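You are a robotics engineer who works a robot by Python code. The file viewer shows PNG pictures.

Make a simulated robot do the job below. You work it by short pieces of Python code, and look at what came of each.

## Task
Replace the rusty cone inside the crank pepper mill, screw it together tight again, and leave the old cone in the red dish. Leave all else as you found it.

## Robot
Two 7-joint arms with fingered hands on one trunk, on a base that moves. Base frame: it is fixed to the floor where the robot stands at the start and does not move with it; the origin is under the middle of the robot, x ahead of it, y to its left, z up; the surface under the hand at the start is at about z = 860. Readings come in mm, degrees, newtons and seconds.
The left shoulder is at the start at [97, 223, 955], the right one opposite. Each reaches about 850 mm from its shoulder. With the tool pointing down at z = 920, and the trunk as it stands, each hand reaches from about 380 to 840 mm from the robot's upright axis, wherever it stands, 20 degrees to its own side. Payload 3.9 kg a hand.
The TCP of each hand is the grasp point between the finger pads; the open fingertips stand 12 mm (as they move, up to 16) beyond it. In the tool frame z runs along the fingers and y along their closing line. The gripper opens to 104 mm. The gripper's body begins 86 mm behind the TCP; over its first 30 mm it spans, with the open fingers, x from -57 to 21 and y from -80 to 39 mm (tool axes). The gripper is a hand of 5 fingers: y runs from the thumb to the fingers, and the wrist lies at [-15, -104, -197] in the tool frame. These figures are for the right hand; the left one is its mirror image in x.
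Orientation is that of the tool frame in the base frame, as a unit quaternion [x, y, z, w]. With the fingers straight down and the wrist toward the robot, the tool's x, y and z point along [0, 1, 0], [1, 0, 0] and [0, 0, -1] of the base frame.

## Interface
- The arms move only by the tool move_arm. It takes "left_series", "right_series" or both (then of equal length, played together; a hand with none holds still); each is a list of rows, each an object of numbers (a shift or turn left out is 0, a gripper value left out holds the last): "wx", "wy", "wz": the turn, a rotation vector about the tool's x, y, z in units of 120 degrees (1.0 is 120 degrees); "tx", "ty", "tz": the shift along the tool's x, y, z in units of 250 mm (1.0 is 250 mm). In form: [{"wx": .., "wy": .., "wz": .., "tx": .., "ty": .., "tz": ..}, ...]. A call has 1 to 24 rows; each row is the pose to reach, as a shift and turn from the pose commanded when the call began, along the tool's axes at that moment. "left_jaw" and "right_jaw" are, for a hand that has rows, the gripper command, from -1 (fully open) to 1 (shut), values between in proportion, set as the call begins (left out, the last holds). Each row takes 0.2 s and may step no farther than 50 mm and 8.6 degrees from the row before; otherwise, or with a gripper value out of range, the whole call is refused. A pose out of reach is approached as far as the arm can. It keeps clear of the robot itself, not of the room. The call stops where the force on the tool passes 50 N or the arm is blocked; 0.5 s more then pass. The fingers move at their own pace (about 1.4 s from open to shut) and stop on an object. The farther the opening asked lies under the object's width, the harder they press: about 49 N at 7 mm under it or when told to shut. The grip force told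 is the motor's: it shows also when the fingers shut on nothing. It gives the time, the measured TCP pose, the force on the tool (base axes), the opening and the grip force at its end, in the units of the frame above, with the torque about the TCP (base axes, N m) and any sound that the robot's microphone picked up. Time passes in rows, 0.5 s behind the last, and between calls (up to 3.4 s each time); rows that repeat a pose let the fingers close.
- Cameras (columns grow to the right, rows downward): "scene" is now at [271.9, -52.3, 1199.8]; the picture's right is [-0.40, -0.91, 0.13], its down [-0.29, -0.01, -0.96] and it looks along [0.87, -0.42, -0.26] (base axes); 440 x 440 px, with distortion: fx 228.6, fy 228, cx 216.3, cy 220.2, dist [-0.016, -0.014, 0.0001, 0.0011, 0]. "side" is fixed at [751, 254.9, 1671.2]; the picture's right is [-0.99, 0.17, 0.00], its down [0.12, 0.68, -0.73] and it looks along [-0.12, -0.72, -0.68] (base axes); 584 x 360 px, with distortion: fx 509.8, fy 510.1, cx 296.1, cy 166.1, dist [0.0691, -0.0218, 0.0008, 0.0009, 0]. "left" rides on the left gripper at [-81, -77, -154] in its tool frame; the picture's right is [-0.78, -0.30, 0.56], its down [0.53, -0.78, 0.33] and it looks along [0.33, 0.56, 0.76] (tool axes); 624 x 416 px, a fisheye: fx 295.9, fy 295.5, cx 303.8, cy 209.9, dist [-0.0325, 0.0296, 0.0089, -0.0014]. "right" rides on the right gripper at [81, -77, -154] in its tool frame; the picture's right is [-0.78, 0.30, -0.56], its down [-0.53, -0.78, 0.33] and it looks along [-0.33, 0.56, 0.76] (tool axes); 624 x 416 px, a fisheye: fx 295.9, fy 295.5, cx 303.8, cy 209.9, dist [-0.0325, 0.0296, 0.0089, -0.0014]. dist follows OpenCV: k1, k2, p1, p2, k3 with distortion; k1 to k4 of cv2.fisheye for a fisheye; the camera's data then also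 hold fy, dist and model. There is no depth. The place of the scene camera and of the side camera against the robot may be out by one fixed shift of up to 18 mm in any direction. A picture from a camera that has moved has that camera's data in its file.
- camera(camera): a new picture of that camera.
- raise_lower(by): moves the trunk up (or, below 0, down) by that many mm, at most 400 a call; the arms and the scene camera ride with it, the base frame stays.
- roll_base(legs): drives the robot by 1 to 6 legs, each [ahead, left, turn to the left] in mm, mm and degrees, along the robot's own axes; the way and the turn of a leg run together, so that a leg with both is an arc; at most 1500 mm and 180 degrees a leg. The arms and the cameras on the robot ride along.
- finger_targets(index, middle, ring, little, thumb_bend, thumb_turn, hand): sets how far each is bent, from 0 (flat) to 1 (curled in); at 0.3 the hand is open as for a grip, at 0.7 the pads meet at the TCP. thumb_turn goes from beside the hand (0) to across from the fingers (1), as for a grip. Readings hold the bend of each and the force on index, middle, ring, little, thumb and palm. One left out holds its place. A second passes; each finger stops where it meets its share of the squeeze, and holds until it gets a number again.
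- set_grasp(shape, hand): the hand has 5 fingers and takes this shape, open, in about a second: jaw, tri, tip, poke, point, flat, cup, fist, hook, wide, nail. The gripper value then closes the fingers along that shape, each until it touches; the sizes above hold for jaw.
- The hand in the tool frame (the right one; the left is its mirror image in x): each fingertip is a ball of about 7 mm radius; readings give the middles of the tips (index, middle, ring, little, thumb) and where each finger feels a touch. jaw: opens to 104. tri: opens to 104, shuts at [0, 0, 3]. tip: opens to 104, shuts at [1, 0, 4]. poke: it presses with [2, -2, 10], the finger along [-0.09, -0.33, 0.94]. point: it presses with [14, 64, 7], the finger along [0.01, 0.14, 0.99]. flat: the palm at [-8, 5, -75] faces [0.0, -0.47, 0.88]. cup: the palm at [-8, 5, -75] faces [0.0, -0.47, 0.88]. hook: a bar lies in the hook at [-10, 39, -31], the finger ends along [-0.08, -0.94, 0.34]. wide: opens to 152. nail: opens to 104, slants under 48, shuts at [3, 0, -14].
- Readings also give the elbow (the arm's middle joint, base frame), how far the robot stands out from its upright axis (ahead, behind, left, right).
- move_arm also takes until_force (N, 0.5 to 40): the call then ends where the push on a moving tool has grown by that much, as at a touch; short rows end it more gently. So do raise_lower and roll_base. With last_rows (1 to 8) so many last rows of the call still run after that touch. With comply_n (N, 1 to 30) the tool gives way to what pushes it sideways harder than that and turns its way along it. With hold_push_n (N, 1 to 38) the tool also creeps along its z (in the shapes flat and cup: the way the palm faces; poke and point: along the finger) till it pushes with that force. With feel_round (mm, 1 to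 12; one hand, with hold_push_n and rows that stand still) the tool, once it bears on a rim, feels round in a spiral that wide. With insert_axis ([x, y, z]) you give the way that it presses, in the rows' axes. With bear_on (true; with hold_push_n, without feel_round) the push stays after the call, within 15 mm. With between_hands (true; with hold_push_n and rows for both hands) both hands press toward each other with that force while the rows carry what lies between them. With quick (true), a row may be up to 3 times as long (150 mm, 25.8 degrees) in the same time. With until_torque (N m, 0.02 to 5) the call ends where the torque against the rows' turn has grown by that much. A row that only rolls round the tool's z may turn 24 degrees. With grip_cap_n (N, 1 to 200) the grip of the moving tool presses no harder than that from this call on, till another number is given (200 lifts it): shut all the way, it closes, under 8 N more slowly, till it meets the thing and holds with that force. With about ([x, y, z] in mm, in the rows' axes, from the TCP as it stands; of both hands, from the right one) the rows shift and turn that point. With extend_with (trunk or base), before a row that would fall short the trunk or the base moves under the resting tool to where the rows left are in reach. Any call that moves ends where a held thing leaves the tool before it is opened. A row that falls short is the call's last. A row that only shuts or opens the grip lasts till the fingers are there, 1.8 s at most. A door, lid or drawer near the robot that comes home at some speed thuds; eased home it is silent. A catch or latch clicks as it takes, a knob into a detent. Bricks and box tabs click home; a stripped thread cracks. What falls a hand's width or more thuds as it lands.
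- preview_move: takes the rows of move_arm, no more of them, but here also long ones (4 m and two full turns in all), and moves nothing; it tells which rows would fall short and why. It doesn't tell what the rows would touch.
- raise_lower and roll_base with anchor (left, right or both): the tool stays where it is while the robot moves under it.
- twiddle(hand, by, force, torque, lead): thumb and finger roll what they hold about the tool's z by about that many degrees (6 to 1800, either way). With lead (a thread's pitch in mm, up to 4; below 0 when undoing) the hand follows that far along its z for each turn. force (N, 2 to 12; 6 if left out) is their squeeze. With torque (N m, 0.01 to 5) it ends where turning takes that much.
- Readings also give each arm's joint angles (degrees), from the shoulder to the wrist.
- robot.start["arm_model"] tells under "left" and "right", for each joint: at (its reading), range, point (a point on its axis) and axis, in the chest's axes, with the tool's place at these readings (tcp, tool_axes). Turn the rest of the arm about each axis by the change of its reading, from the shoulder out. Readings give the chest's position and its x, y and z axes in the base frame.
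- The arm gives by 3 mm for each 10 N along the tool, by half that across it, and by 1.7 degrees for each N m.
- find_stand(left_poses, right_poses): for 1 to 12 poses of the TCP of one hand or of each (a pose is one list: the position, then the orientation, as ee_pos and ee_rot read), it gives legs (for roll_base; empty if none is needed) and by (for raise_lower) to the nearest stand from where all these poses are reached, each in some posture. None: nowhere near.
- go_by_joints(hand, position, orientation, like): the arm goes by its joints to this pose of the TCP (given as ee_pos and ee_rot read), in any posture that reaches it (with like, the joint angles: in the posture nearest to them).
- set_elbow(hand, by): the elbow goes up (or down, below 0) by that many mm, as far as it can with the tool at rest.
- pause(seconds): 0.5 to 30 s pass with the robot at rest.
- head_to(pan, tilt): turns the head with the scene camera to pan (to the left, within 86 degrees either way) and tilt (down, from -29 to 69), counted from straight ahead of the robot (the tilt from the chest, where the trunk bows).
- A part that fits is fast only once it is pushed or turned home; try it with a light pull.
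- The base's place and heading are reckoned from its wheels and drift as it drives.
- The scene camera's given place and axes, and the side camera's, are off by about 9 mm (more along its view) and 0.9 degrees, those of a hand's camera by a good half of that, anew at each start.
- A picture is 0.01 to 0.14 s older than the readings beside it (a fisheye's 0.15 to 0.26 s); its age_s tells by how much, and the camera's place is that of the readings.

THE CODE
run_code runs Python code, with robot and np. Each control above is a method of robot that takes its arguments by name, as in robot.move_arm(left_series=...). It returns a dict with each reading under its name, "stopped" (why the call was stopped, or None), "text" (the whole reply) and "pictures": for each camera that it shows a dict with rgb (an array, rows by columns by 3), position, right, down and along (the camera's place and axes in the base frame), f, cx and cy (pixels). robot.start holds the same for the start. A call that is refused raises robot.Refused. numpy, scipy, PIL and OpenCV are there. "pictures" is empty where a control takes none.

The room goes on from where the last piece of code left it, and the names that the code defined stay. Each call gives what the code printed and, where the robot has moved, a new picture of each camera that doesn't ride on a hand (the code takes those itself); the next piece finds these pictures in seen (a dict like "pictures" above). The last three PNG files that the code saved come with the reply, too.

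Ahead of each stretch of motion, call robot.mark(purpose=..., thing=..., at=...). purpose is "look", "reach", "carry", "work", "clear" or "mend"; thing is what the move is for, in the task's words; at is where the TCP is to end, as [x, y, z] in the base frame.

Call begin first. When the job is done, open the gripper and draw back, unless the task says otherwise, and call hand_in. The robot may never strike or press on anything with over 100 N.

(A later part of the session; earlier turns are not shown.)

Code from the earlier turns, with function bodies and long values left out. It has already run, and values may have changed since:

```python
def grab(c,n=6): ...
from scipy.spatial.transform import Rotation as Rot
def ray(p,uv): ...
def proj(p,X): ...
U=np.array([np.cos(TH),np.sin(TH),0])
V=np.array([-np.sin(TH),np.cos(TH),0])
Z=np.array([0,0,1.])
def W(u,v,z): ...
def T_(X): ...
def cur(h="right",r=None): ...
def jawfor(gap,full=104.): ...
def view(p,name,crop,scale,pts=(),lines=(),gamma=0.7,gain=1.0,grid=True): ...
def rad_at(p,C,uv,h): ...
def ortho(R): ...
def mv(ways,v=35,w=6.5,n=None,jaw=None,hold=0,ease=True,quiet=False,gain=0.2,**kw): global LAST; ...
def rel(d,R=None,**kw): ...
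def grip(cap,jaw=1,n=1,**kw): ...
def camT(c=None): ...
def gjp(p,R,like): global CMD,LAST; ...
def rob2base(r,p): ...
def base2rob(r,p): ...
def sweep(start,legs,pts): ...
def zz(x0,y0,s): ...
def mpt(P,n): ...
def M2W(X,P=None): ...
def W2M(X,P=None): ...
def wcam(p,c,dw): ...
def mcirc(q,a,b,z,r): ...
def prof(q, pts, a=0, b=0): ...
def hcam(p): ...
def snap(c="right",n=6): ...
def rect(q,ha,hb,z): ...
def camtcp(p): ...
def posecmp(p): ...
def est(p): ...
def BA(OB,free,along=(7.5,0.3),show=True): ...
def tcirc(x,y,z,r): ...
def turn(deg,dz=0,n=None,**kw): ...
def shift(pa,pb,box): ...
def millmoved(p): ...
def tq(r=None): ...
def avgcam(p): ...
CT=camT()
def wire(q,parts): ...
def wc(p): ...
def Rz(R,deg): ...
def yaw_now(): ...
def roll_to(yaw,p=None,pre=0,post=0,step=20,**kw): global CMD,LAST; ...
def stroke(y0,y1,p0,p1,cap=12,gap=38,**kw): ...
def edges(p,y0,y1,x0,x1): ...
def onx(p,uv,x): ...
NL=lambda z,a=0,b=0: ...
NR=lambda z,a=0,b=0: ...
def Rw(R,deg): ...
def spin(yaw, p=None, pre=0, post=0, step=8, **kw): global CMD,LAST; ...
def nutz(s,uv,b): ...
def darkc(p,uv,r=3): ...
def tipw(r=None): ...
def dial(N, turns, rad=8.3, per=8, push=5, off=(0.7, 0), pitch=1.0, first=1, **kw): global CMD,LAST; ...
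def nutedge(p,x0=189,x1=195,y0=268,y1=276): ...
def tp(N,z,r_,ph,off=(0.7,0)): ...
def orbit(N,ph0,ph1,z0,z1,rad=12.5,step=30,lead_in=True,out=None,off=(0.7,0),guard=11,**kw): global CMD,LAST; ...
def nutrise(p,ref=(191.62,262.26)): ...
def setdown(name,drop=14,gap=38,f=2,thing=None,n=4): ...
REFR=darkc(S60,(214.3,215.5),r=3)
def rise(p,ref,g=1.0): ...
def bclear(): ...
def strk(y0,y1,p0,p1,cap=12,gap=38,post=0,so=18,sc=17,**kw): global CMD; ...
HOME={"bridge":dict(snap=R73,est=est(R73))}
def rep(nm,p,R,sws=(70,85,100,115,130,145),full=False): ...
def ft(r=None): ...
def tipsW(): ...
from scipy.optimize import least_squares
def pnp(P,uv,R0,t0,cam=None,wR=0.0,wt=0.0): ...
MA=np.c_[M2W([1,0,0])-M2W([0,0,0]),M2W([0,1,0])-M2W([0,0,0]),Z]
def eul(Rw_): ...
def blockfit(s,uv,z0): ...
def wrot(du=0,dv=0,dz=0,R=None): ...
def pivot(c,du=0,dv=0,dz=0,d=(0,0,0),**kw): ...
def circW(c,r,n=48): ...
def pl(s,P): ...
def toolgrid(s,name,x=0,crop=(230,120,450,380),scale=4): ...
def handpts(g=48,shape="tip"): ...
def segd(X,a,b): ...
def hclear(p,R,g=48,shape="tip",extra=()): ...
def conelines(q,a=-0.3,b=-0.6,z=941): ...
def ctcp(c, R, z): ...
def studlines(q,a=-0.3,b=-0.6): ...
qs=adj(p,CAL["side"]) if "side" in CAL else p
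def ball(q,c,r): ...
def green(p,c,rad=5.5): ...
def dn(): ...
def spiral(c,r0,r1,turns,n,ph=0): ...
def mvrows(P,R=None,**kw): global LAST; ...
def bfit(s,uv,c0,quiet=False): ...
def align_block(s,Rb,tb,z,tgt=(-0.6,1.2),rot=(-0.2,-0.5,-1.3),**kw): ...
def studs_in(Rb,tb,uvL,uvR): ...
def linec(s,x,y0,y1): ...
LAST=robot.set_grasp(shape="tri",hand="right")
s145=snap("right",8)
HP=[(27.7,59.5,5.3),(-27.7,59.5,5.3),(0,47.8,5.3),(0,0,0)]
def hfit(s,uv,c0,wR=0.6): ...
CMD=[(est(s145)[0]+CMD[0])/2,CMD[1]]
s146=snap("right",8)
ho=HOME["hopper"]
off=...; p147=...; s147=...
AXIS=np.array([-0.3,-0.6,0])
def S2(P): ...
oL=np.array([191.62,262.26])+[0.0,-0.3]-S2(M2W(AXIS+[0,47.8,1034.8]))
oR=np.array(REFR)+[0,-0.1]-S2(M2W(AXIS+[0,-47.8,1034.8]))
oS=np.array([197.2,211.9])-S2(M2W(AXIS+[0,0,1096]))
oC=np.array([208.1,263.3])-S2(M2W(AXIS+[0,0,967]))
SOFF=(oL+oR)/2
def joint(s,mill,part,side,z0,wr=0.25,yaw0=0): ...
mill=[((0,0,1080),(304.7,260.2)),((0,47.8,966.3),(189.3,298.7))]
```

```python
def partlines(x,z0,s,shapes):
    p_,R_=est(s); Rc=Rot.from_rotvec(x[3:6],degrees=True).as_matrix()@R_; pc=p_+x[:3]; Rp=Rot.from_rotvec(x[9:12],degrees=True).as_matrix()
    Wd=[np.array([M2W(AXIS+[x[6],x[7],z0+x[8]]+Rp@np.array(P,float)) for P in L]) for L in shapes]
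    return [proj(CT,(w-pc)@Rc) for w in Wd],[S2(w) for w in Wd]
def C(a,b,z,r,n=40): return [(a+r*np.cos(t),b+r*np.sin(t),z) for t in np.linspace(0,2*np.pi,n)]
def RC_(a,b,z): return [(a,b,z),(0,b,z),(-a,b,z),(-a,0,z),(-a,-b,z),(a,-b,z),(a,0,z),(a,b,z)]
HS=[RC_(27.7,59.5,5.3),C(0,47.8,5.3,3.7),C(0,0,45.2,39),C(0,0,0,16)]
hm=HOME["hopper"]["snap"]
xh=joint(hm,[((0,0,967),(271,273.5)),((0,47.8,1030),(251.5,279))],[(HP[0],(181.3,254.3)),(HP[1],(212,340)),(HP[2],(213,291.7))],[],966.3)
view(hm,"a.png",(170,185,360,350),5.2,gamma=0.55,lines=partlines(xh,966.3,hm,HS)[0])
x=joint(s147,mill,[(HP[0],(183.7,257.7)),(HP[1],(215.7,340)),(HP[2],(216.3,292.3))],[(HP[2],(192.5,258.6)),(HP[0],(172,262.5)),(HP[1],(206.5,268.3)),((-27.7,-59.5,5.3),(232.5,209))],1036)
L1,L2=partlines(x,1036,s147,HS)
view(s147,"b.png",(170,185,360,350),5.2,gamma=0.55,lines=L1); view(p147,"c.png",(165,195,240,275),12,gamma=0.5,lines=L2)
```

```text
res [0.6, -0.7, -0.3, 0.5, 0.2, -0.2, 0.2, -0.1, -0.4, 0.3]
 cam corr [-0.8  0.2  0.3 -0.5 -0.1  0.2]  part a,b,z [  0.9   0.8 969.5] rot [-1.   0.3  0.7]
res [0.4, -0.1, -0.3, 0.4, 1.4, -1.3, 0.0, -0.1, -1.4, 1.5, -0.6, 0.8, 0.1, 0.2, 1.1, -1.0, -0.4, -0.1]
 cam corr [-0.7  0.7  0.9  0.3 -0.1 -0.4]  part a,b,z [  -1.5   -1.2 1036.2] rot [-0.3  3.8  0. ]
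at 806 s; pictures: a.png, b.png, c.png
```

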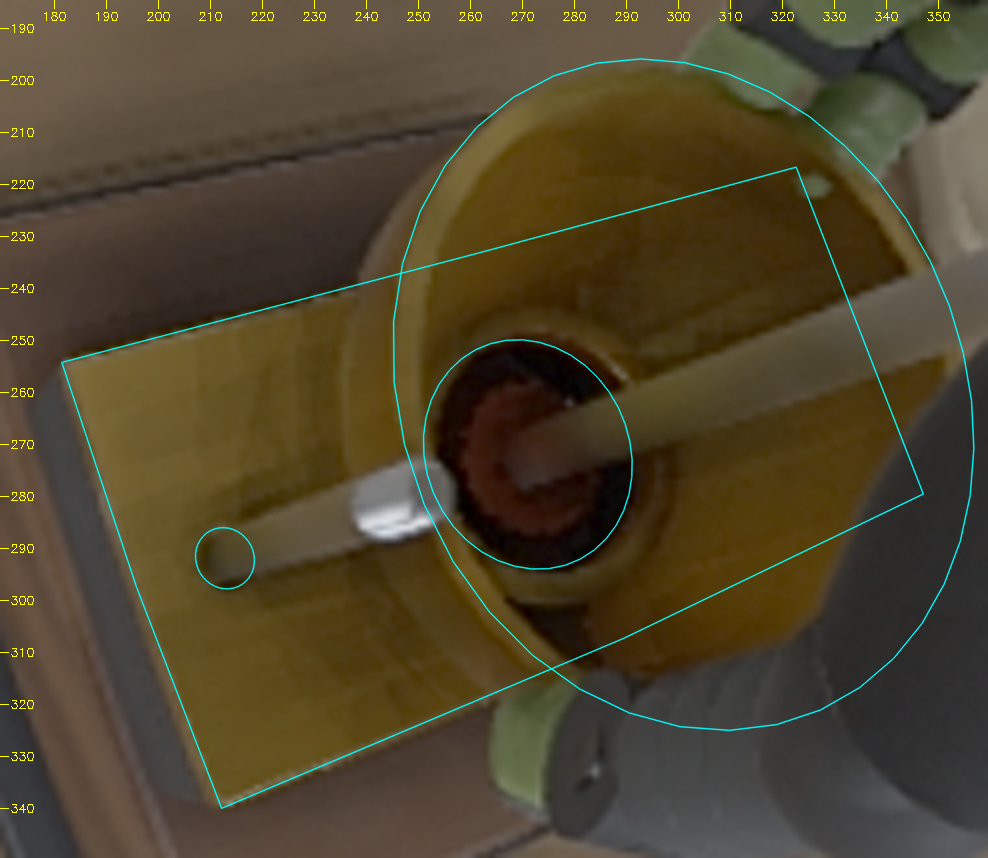

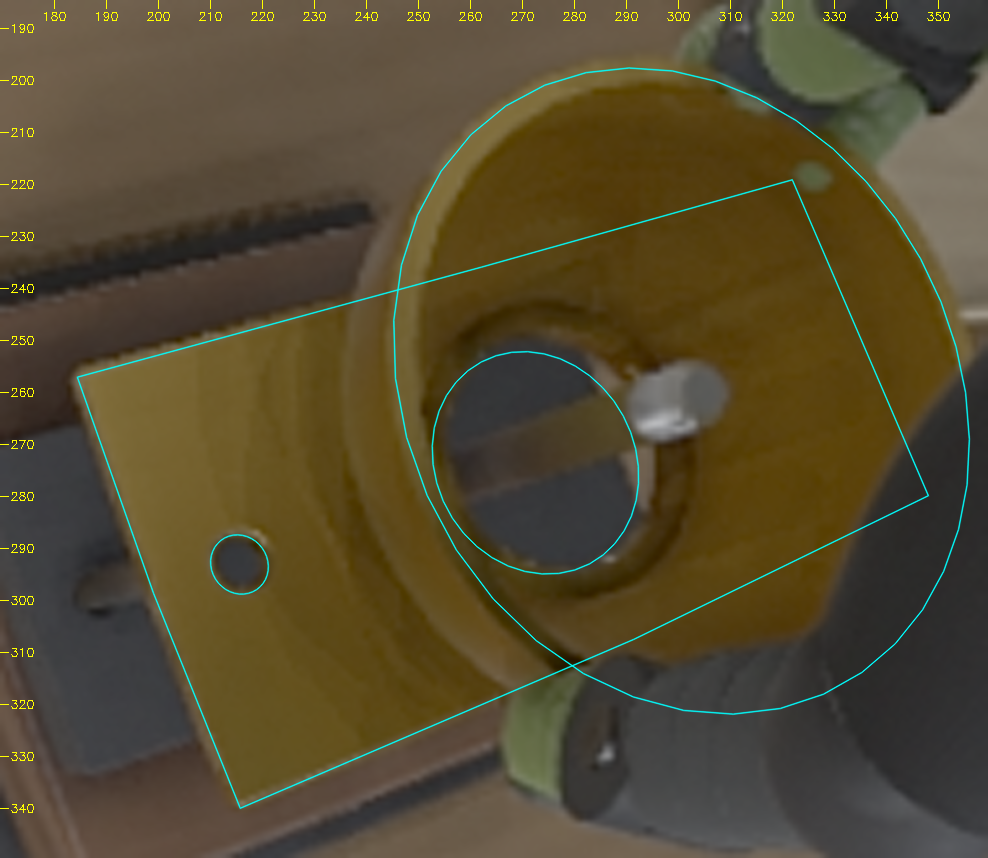

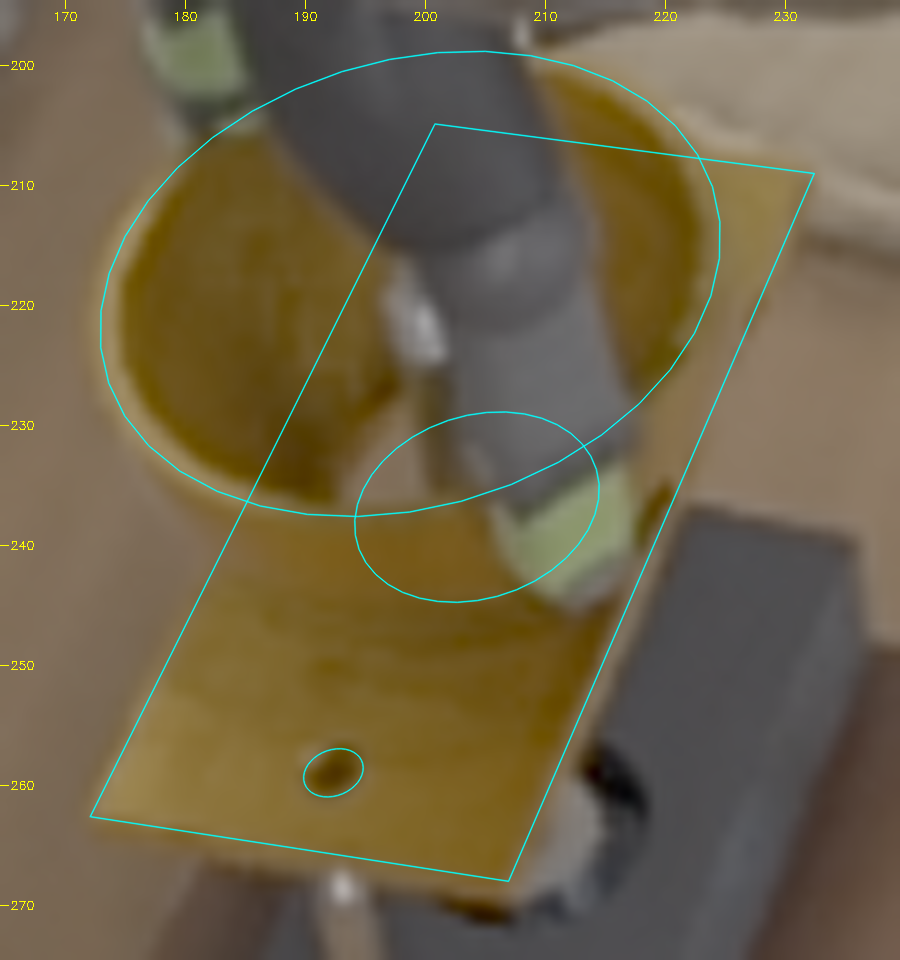

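```python
def effpts(s,x,items):
    p_,R_=est(s); Rc=Rot.from_rotvec(x[3:6],degrees=True).as_matrix()@R_; pc=p_+x[:3]; o=pc+Rc@np.array(CT["position"]); out=[]
    for uv,z in items:
        d=Rc@ray(CT,uv); out.append(W2M(o+d*(z-o[2])/d[2])-AXIS)
    return out
def edgefit(s,guess,R=None,n=36,span=4,sector=None):
    pass
E=effpts(hm,xh,[((181.3,254.3),971.6),((212,340),971.6),((213,291.7),971.6),((272.4,271.9),969)]); print(np.round(E,1))
EP=[e-[0,0,966.3] for e in E]
# rim extremes as circle points: add as features by tangent points
RIM=effpts(hm,xh,[((246.5,252),1011.5),((292,197.5),1011.5),((345.5,235),1011.5)]); print(np.round(RIM,1),[np.hypot(*r_[:2]).round(1) for r_ in RIM])
a_=np.asarray(hm["rgb"]).astype(float); b_=np.asarray(s147["rgb"]).astype(float)
view(hm,"a.png",(230,188,365,320),7.5,gamma=0.5); view(s147,"b.png",(230,188,365,320),7.5,gamma=0.5)
```

```text
[[ 28.1  60.3 971.6]
 [-27.9  59.5 971.6]
 [  0.4  47.7 971.6]
 [  0.6  -0.  969. ]]
[[  14.6   36.1 1011.5]
 [  39.6   -5.8 1011.5]
 [   7.1  -38.4 1011.5]] [np.float64(38.9), np.float64(40.0), np.float64(39.1)]
at 806 s; pictures: a.png, b.png
```

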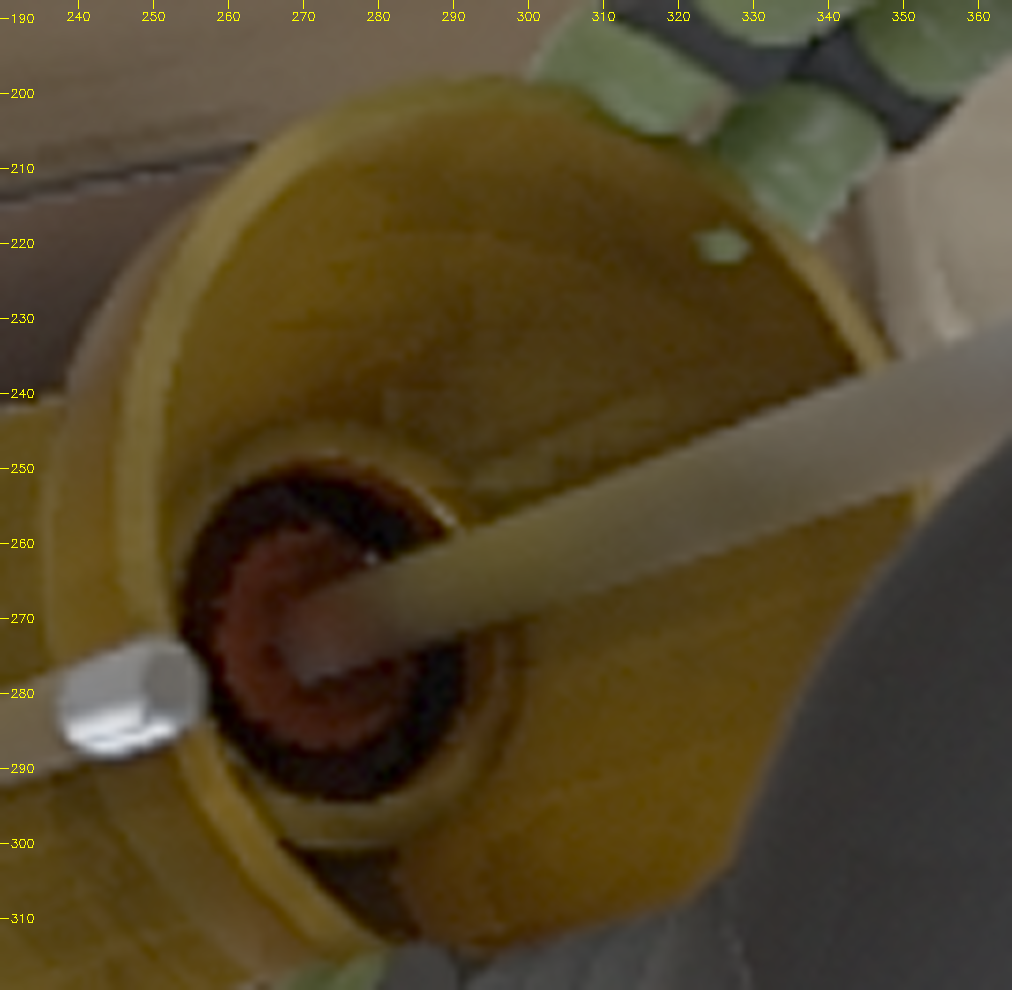

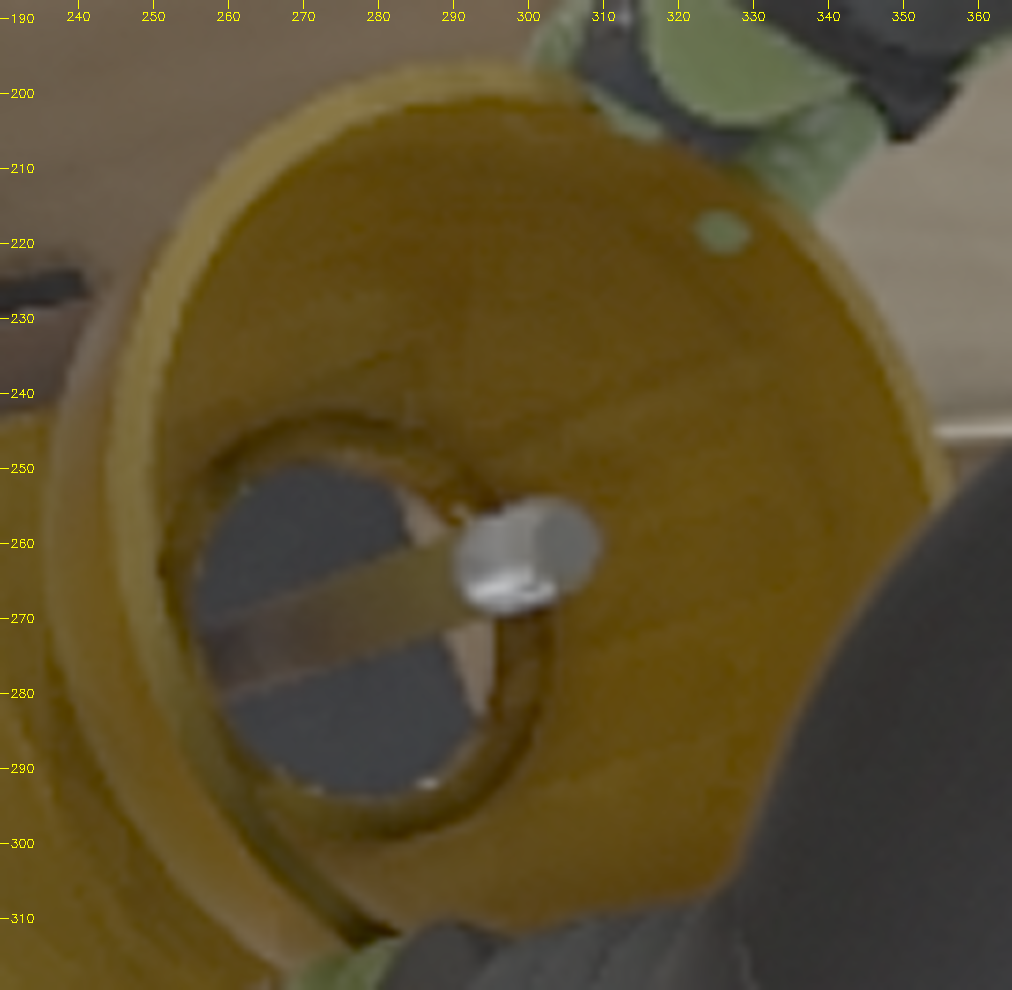

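```python
RIM=[r_-[0,0,966.3] for r_ in effpts(hm,xh,[((245.2,252),1011.5),((292,197.4),1011.5),((348.3,235),1011.5),((270,311.5),1011.5)])]
def joint(s,mill,part,side,z0,wr=0.15,yaw0=0,edge=()):
    p_,R_=est(s)
    def f(x):
        Rc=Rot.from_rotvec(x[3:6],degrees=True).as_matrix()@R_; pc=p_+x[:3]; Rp=Rot.from_rotvec(x[9:12],degrees=True).as_matrix()
        tw=lambda P:M2W(AXIS+[x[6],x[7],z0+x[8]]+Rp@np.array(P,float))
        r=[(proj(CT,(M2W(AXIS+np.array(P,float))-pc)@Rc)-uv)/0.5 for P,uv in mill]+[(proj(CT,(tw(P)-pc)@Rc)-uv)/0.5 for P,uv in part]+[(S2(tw(P))-uv)/0.35 for P,uv in side]+[[(proj(CT,(tw(P)-pc)@Rc)-uv)@np.array(n_)/0.4] for P,uv,n_ in edge]
        return np.r_[np.concatenate(r),x[:3]/1.3,x[3:6]/0.4,x[6:9]/10,x[9:11]*wr,(x[11]-yaw0)*0.1]
    o=least_squares(f,np.zeros(12)); x=o.x
    print("res",np.round(o.fun[:-12],1).tolist()); print(" cam corr",x[:6].round(1)," part a,b,z",(x[6:9]+[0,0,z0]).round(2),"rot",x[9:12].round(2)); return x
part=[(EP[0],(183.7,257.7)),(EP[1],(215.7,340)),(EP[2],(216.3,292.3)),(EP[3],(275.3,271.4))]
edge=[(RIM[0],(244,251),(1,0)),(RIM[1],(292,195.6),(0,1)),(RIM[2],(349.5,235),(0.88,-0.47))]
mill=[((0,0,1080),(305.2,260.2)),((0,47.8,966.3),(189.3,298.7))]
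x=joint(s147,mill,part,[],1036,edge=edge)
x=joint(s147,mill,part,[((0,47.8,5.3),(192.4,258.6)),((28,60,5.3),(172,262.5)),((-28,-60,5.3),(232.5,209))],1036,edge=edge)
```

```text
res [0.3, 0.0, -0.4, 0.2, -0.2, -1.4, 1.7, 0.0, -0.6, 0.3, -1.0, 0.5, -0.5, 0.8, 0.7]
 cam corr [-0.5  0.7  0.5  0.3 -0.1  0. ]  part a,b,z [  -1.4   -1.8 1035.4] rot [-0.6  4.3  0.5]
res [-0.3, 0.3, -0.1, 0.5, -0.4, -1.8, 1.5, 0.1, -0.7, 0.2, -1.1, 0.7, 0.2, 0.7, -0.1, 1.1, 0.2, -0.9, 0.3, 0.6, 0.6]
 cam corr [-0.6  0.4  0.5  0.4 -0.2 -0.2]  part a,b,z [  -1.4   -1.7 1035.5] rot [-0.1  4.4  0.2]
at 806 s; pictures: none, as the robot has not moved
```

```python
r=pivot(M2W(AXIS+[-1.4,-1.7,1035.5]),du=0.2,dv=-4.2,dz=-0.3,d=(1.4,1.7,-2.5),n=3,ease=False,hold=1); print(ft())
s148=snap("right",10); view(s148,"b.png",(170,185,360,350),5.2,gamma=0.55); print(W2M(est(s148)[0]),W2M(CMD[0]))
p148=grab("side",10); view(p148,"c.png",(165,195,240,275),12,gamma=0.5); print(darkc(p148,(191.5,259.5),3))
```

```text
t 807.4 stop: None | tcp [ 460.8 -237.7 1077.4] F [-0.1  0.4 -2.7] M [0.01, 0.01, 0.02] gap 68.7 grip 29.5 ff [13.3, 14.8, 0.0, 0.0, 28.4, 0.0]
   q [64.1, 51.9, -44.9, 71.8, 39.2, -77.5, 47.8] sw 119 board 109 elbow [  66.1 -173.8 1192.1] chestz 1270.1
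   >> right_touch: [[9.4, 40.9, -1.2], [-9.0, 39.9, 3.9], -, -, [0.1, -38.1, 3.2]]
   >> right joints allow a turn about the tool's z of: [70.0, -80.0]
([-0.1, 0.4, -2.7], [0.01, 0.01, 0.02])
[  -1.3    0.6 1077.4] [  -0.6    1.  1077.3]
[191.5 260.2]
at 807 s; pictures: scene, side, b.png, c.png
```

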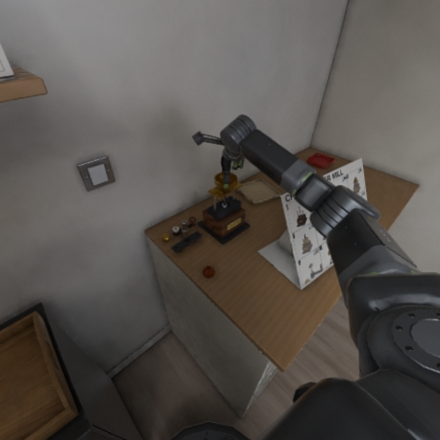

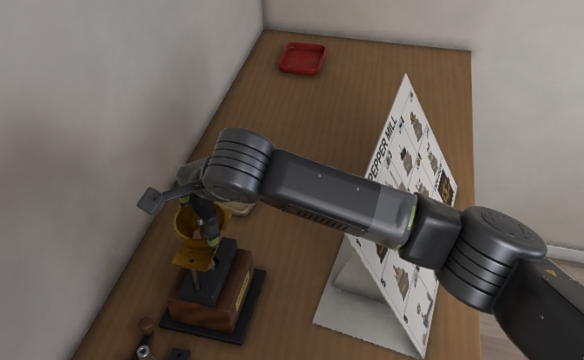

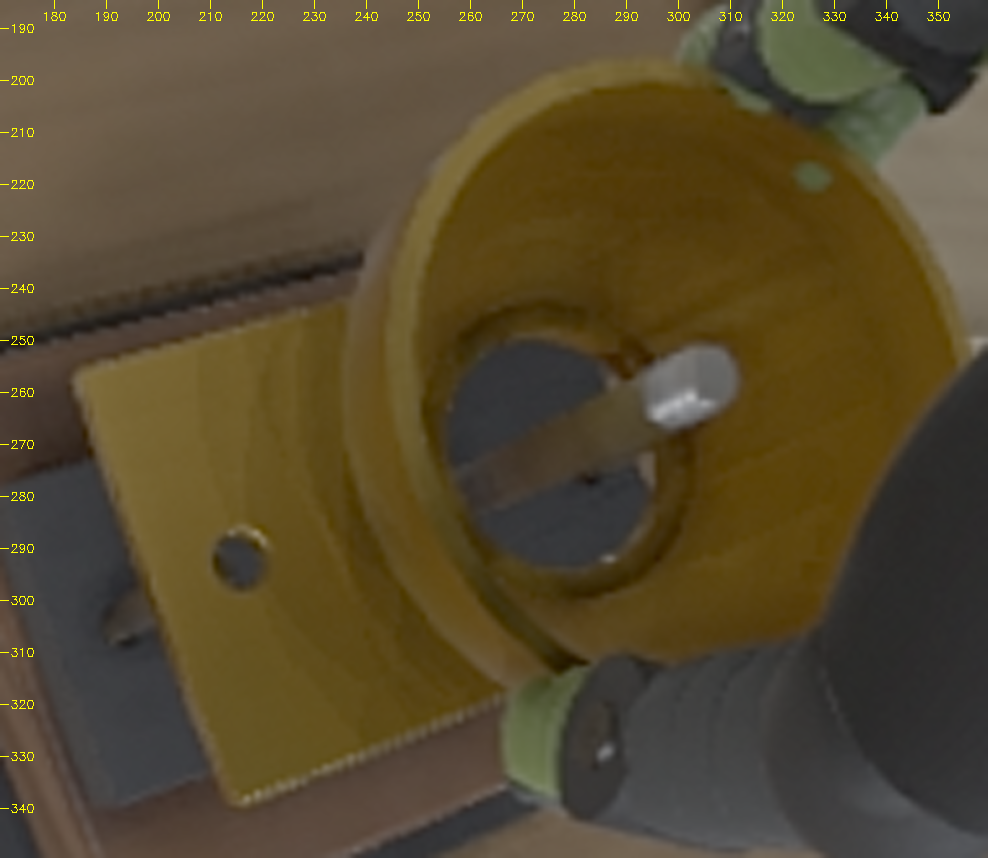

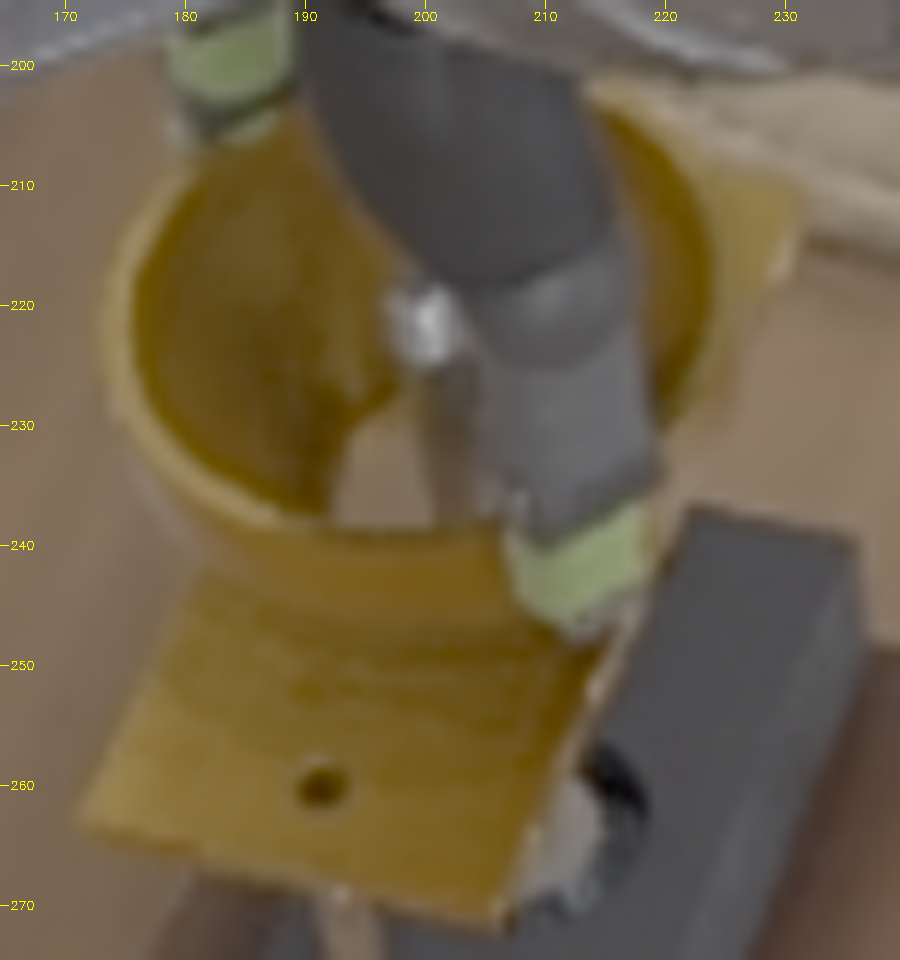

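```python
part=[(EP[0],(183.7,257.5)),(EP[1],(215.5,339.7)),(EP[2],(216.1,292.1)),(EP[3],(275.2,271.6))]
mill=[((0,0,1080),(307.3,257.2)),((0,47.8,966.3),(193.5,305))]
x=joint(s148,mill,part,[],1033,edge=edge)
x=joint(s148,mill,part,[((0,47.8,5.3),(191.4,260.0)),((28,60,5.3),(171,262.5)),((-28,-60,5.3),(231.8,211.3))],1033,edge=edge)
```

```text
res [0.1, -0.3, -0.2, 0.4, -0.2, -1.6, 1.6, 0.2, -0.4, 0.3, -0.8, 0.4, -0.6, 0.7, 0.5]
 cam corr [0.2 0.3 0.4 0.3 0.1 0.1]  part a,b,z [   0.3   -0.5 1033.9] rot [-0.4  0.7  0.3]
res [-0.4, -0.3, 0.0, 0.7, -0.3, -1.9, 1.4, 0.3, -0.5, 0.2, -1.1, 0.4, 0.3, -0.1, -0.8, 2.0, 0.4, -1.3, 0.4, 0.8, 0.3]
 cam corr [-0.  -0.3 -0.2  0.6 -0.  -0.1]  part a,b,z [   0.3   -0.8 1033.3] rot [0.2 0.5 0.1]
at 807 s; pictures: none, as the robot has not moved
```

```python
p0=CMD[0].copy(); d=MA@np.array([-0.3,0.7,0])
r=mv([(p0+d-Z*1.5,None),(p0+d-Z*24,None)],n=12,ease=False,gain=0,until_force=2.8); print(ft())
s149=snap("right",8); view(s149,"b.png",(170,185,360,350),5.2,gamma=0.55); print(W2M(est(s149)[0]),W2M(CMD[0]))
p149=grab("side",8); view(p149,"c.png",(165,205,240,285),12,gamma=0.5)
```

```text
t 809.0 stop: stopped in row 5 (right hand): the force on the tool changed by as much as was asked; the commanded pose now lies on the row's line, as far along as the tool got | tcp [ 459.6 -237.1 1072.7] F [-1.1 -0.5 -3.4] M [0.01, -0.03, 0.01] gap 68.6 grip 29.9 ff [13.0, 15.2, 0.0, 0.1, 28.5, 0.0]
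   q [63.5, 51.9, -44.8, 72.1, 39.1, -77.2, 48.3] sw 118 board 107 elbow [  65.4 -176.7 1189.4] chestz 1270.1
   >> right_touch: [[8.6, 39.6, -1.3], [-9.5, 39.3, 3.6], -, -, [0.8, -38.5, 2.4]]
   >> right joints allow a turn about the tool's z of: [70.0, -80.0]
   >> stopped in row 5 (right hand): the force on the tool changed by as much as was asked; the commanded pose now lies on the row's line, as far along as the tool got
([-1.1, -0.5, -3.4], [0.02, -0.02, 0.01])
[  -2.     1.7 1072.3] [  -2.     1.1 1073.7]
at 809 s; pictures: scene, side, b.png, c.png
```

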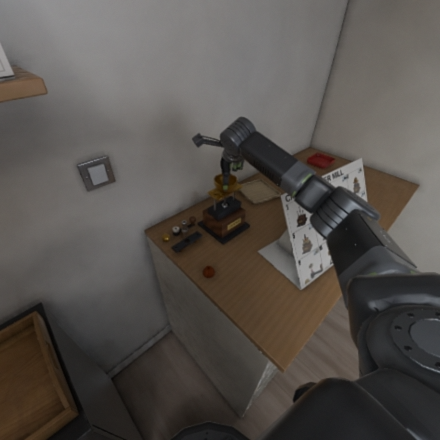

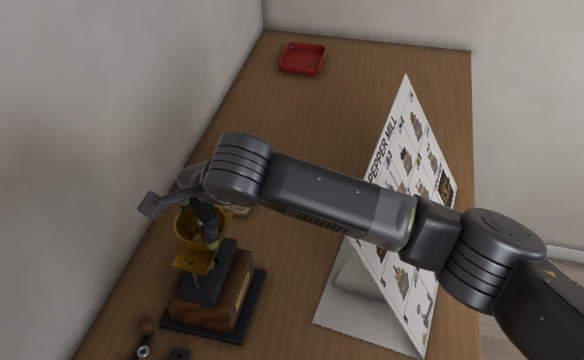

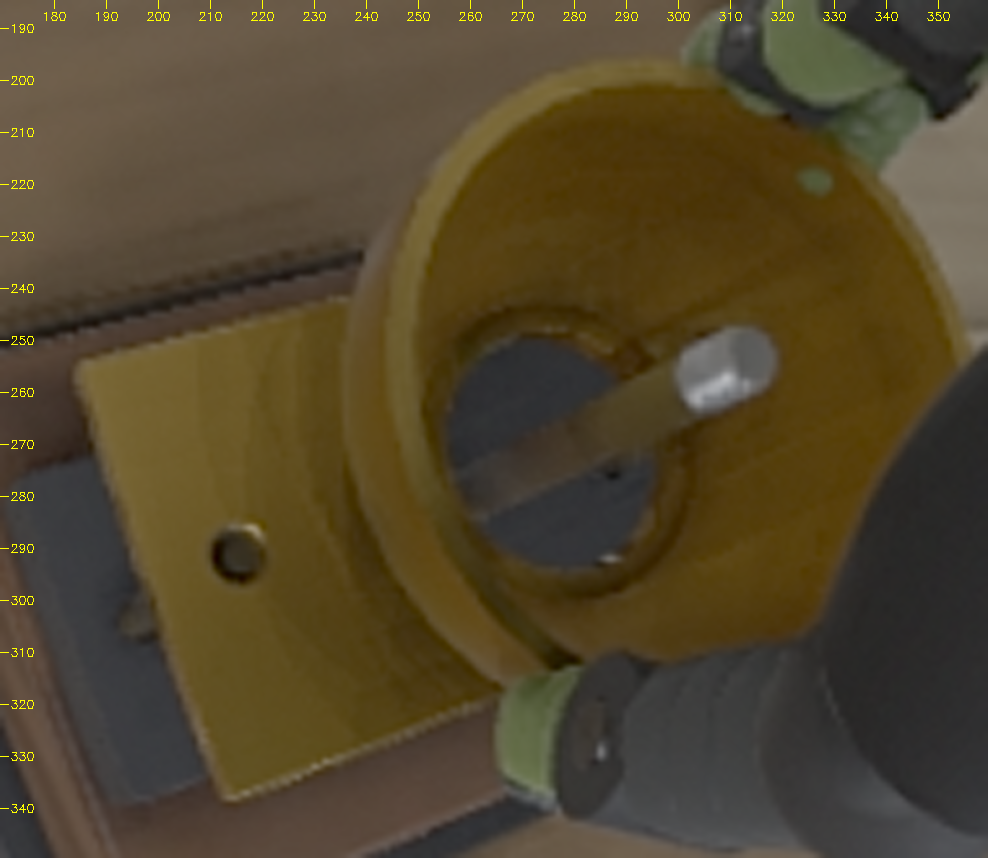

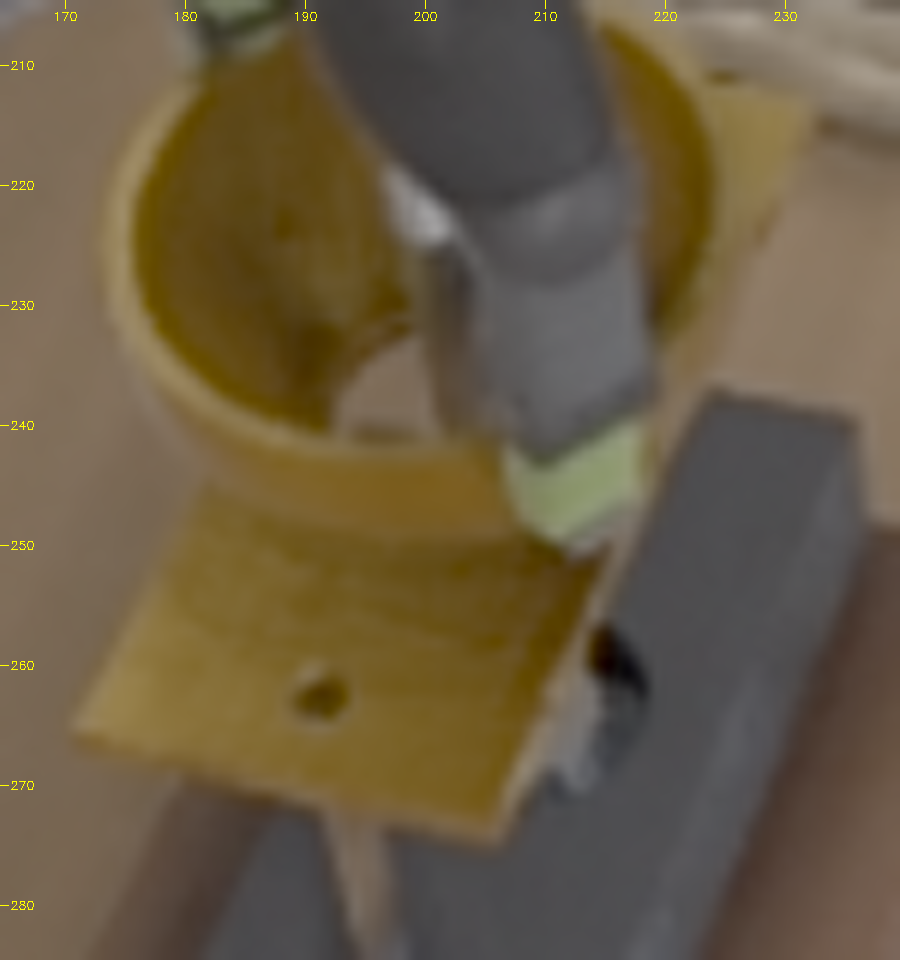

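```python
p0=CMD[0].copy()
r=mv([(p0-Z*20,None)],n=10,ease=False,gain=0,until_force=4); print(ft())
s150=snap("right",8); view(s150,"b.png",(170,185,360,350),5.2,gamma=0.55); print(W2M(est(s150)[0]),W2M(CMD[0]))
p150=grab("side",8); view(p150,"c.png",(165,205,240,285),12,gamma=0.5)
```

```text
t 811.3 stop: None | tcp [ 459.9 -236.7 1052.2] F [ 0.8  0.1 -3.5] M [0.0, -0.04, -0.01] gap 68.6 grip 29.5 ff [12.3, 15.9, 0.0, 0.0, 28.6, 0.0]
   q [61.2, 51.8, -44.8, 71.8, 38.3, -74.9, 49.2] sw 117 board 95 elbow [  60.9 -173.6 1180.1] chestz 1270.1
   >> right_touch: [[8.8, 40.1, -1.5], [-9.3, 39.9, 4.0], -, -, [0.3, -38.2, 3.2]]
   >> right joints allow a turn about the tool's z of: [70.0, -80.0]
([0.8, 0.1, -3.5], [0.02, -0.04, -0.01])
[  -1.9    2.5 1052.5] [  -2.     1.1 1053.7]
at 811 s; pictures: scene, side, b.png, c.png
```

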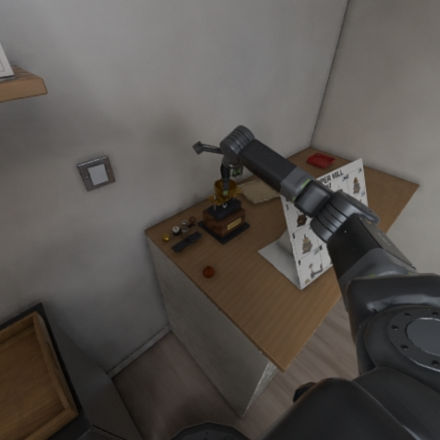

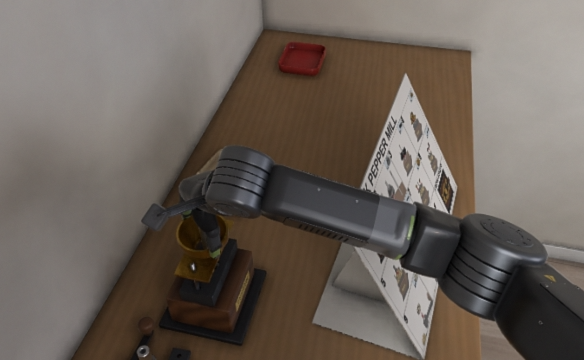

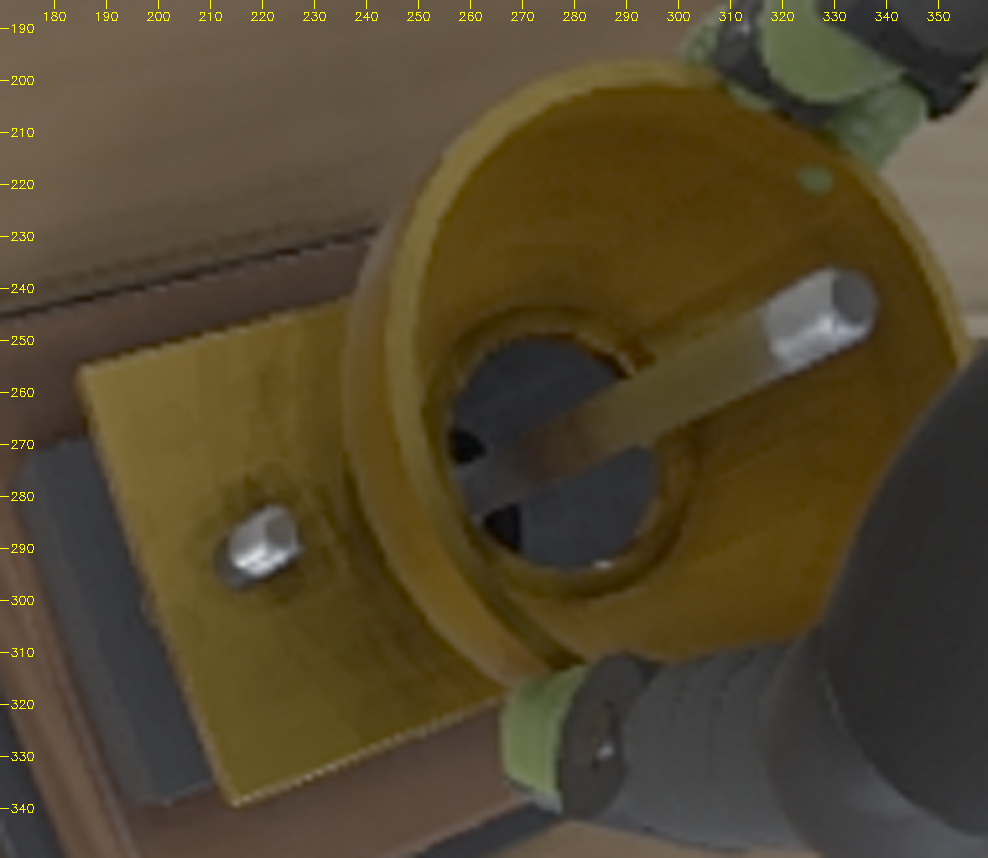

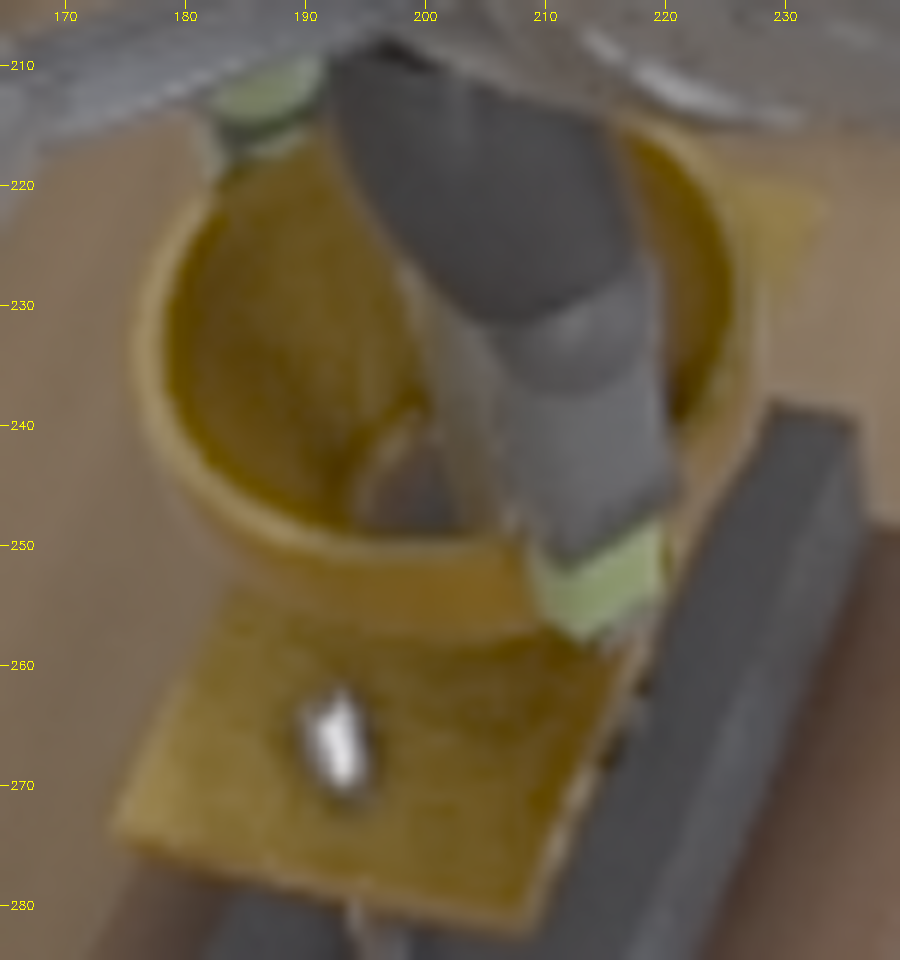

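```python
r=rel([0,0,-47],n=10,ease=False,until_force=3.5); print(ft(),LAST["right_touch"])
s151=snap("right",8); print(W2M(est(s151)[0]),W2M(CMD[0]))
if r["stopped"] and cur()[0][2]<1014:
    robot.mark(purpose="clear",thing="hopper of the pepper mill",at=(CMD[0]+Z*100).tolist())
    grip(None,jaw=jawfor(96),n=1); print(ft())
s152=snap("right",8); view(s152,"b.png",(140,170,360,390),4.5,gamma=0.55)
p152=grab("side",8); view(p152,"c.png",(165,225,250,310),11,gamma=0.5)
```

```text
t 814.0 stop: stopped in row 10 (right hand): the force on the tool changed by as much as was asked; the commanded pose now lies on the row's line, as far along as the tool got | tcp [ 460.1 -236.9 1010.8] F [ 0.6 -1.4 -2.2] M [0.06, -0.03, 0.02] gap 68.1 grip 30.8 ff [13.2, 16.5, 0.1, 0.0, 28.0, 0.0]
   q [56.9, 51.1, -44.9, 70.6, 36.9, -70.6, 50.8] sw 116 board 71 elbow [  53.8 -169.1 1164.8] chestz 1270.1
   >> right_touch: [[8.9, 40.2, 0.5], [-8.0, 40.3, 4.1], -, -, [-0.2, -37.3, 2.8]]
   >> right joints allow a turn about the tool's z of: [70.0, -80.0]
   >> stopped in row 10 (right hand): the force on the tool changed by as much as was asked; the commanded pose now lies on the row's line, as far along as the tool got
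([0.6, -1.4, -2.2], [0.07, -0.0, 0.02]) [[8.9, 40.2, 0.5], [-8.0, 40.3, 4.1], None, None, [-0.2, -37.3, 2.8]]
[  -2.1    1.7 1010.4] [  -2.     1.1 1011.5]
t 815.5 stop: None | tcp [ 459.6 -235.9 1010.7] F [ 0.4 -0.   0. ] M [-0.01, 0.01, 0.02] gap 96.9 grip 0.1 ff [0.1, 0.1, 0.0, 0.0, 0.0, 0.0]
   q [56.8, 51.2, -44.9, 70.8, 36.7, -70.4, 51.0] sw 116 board 72 elbow [  55.3 -175.2 1164.6] chestz 1269.3
   >> right joints allow a turn about the tool's z of: [70.0, -80.0]
   tips [9.0, 58.3, 3.0] [0.0, -55.9, 2.4]
([0.4, -0.0, 0.0], [-0.01, 0.01, 0.02])
at 816 s; pictures: scene, side, b.png, c.png
```

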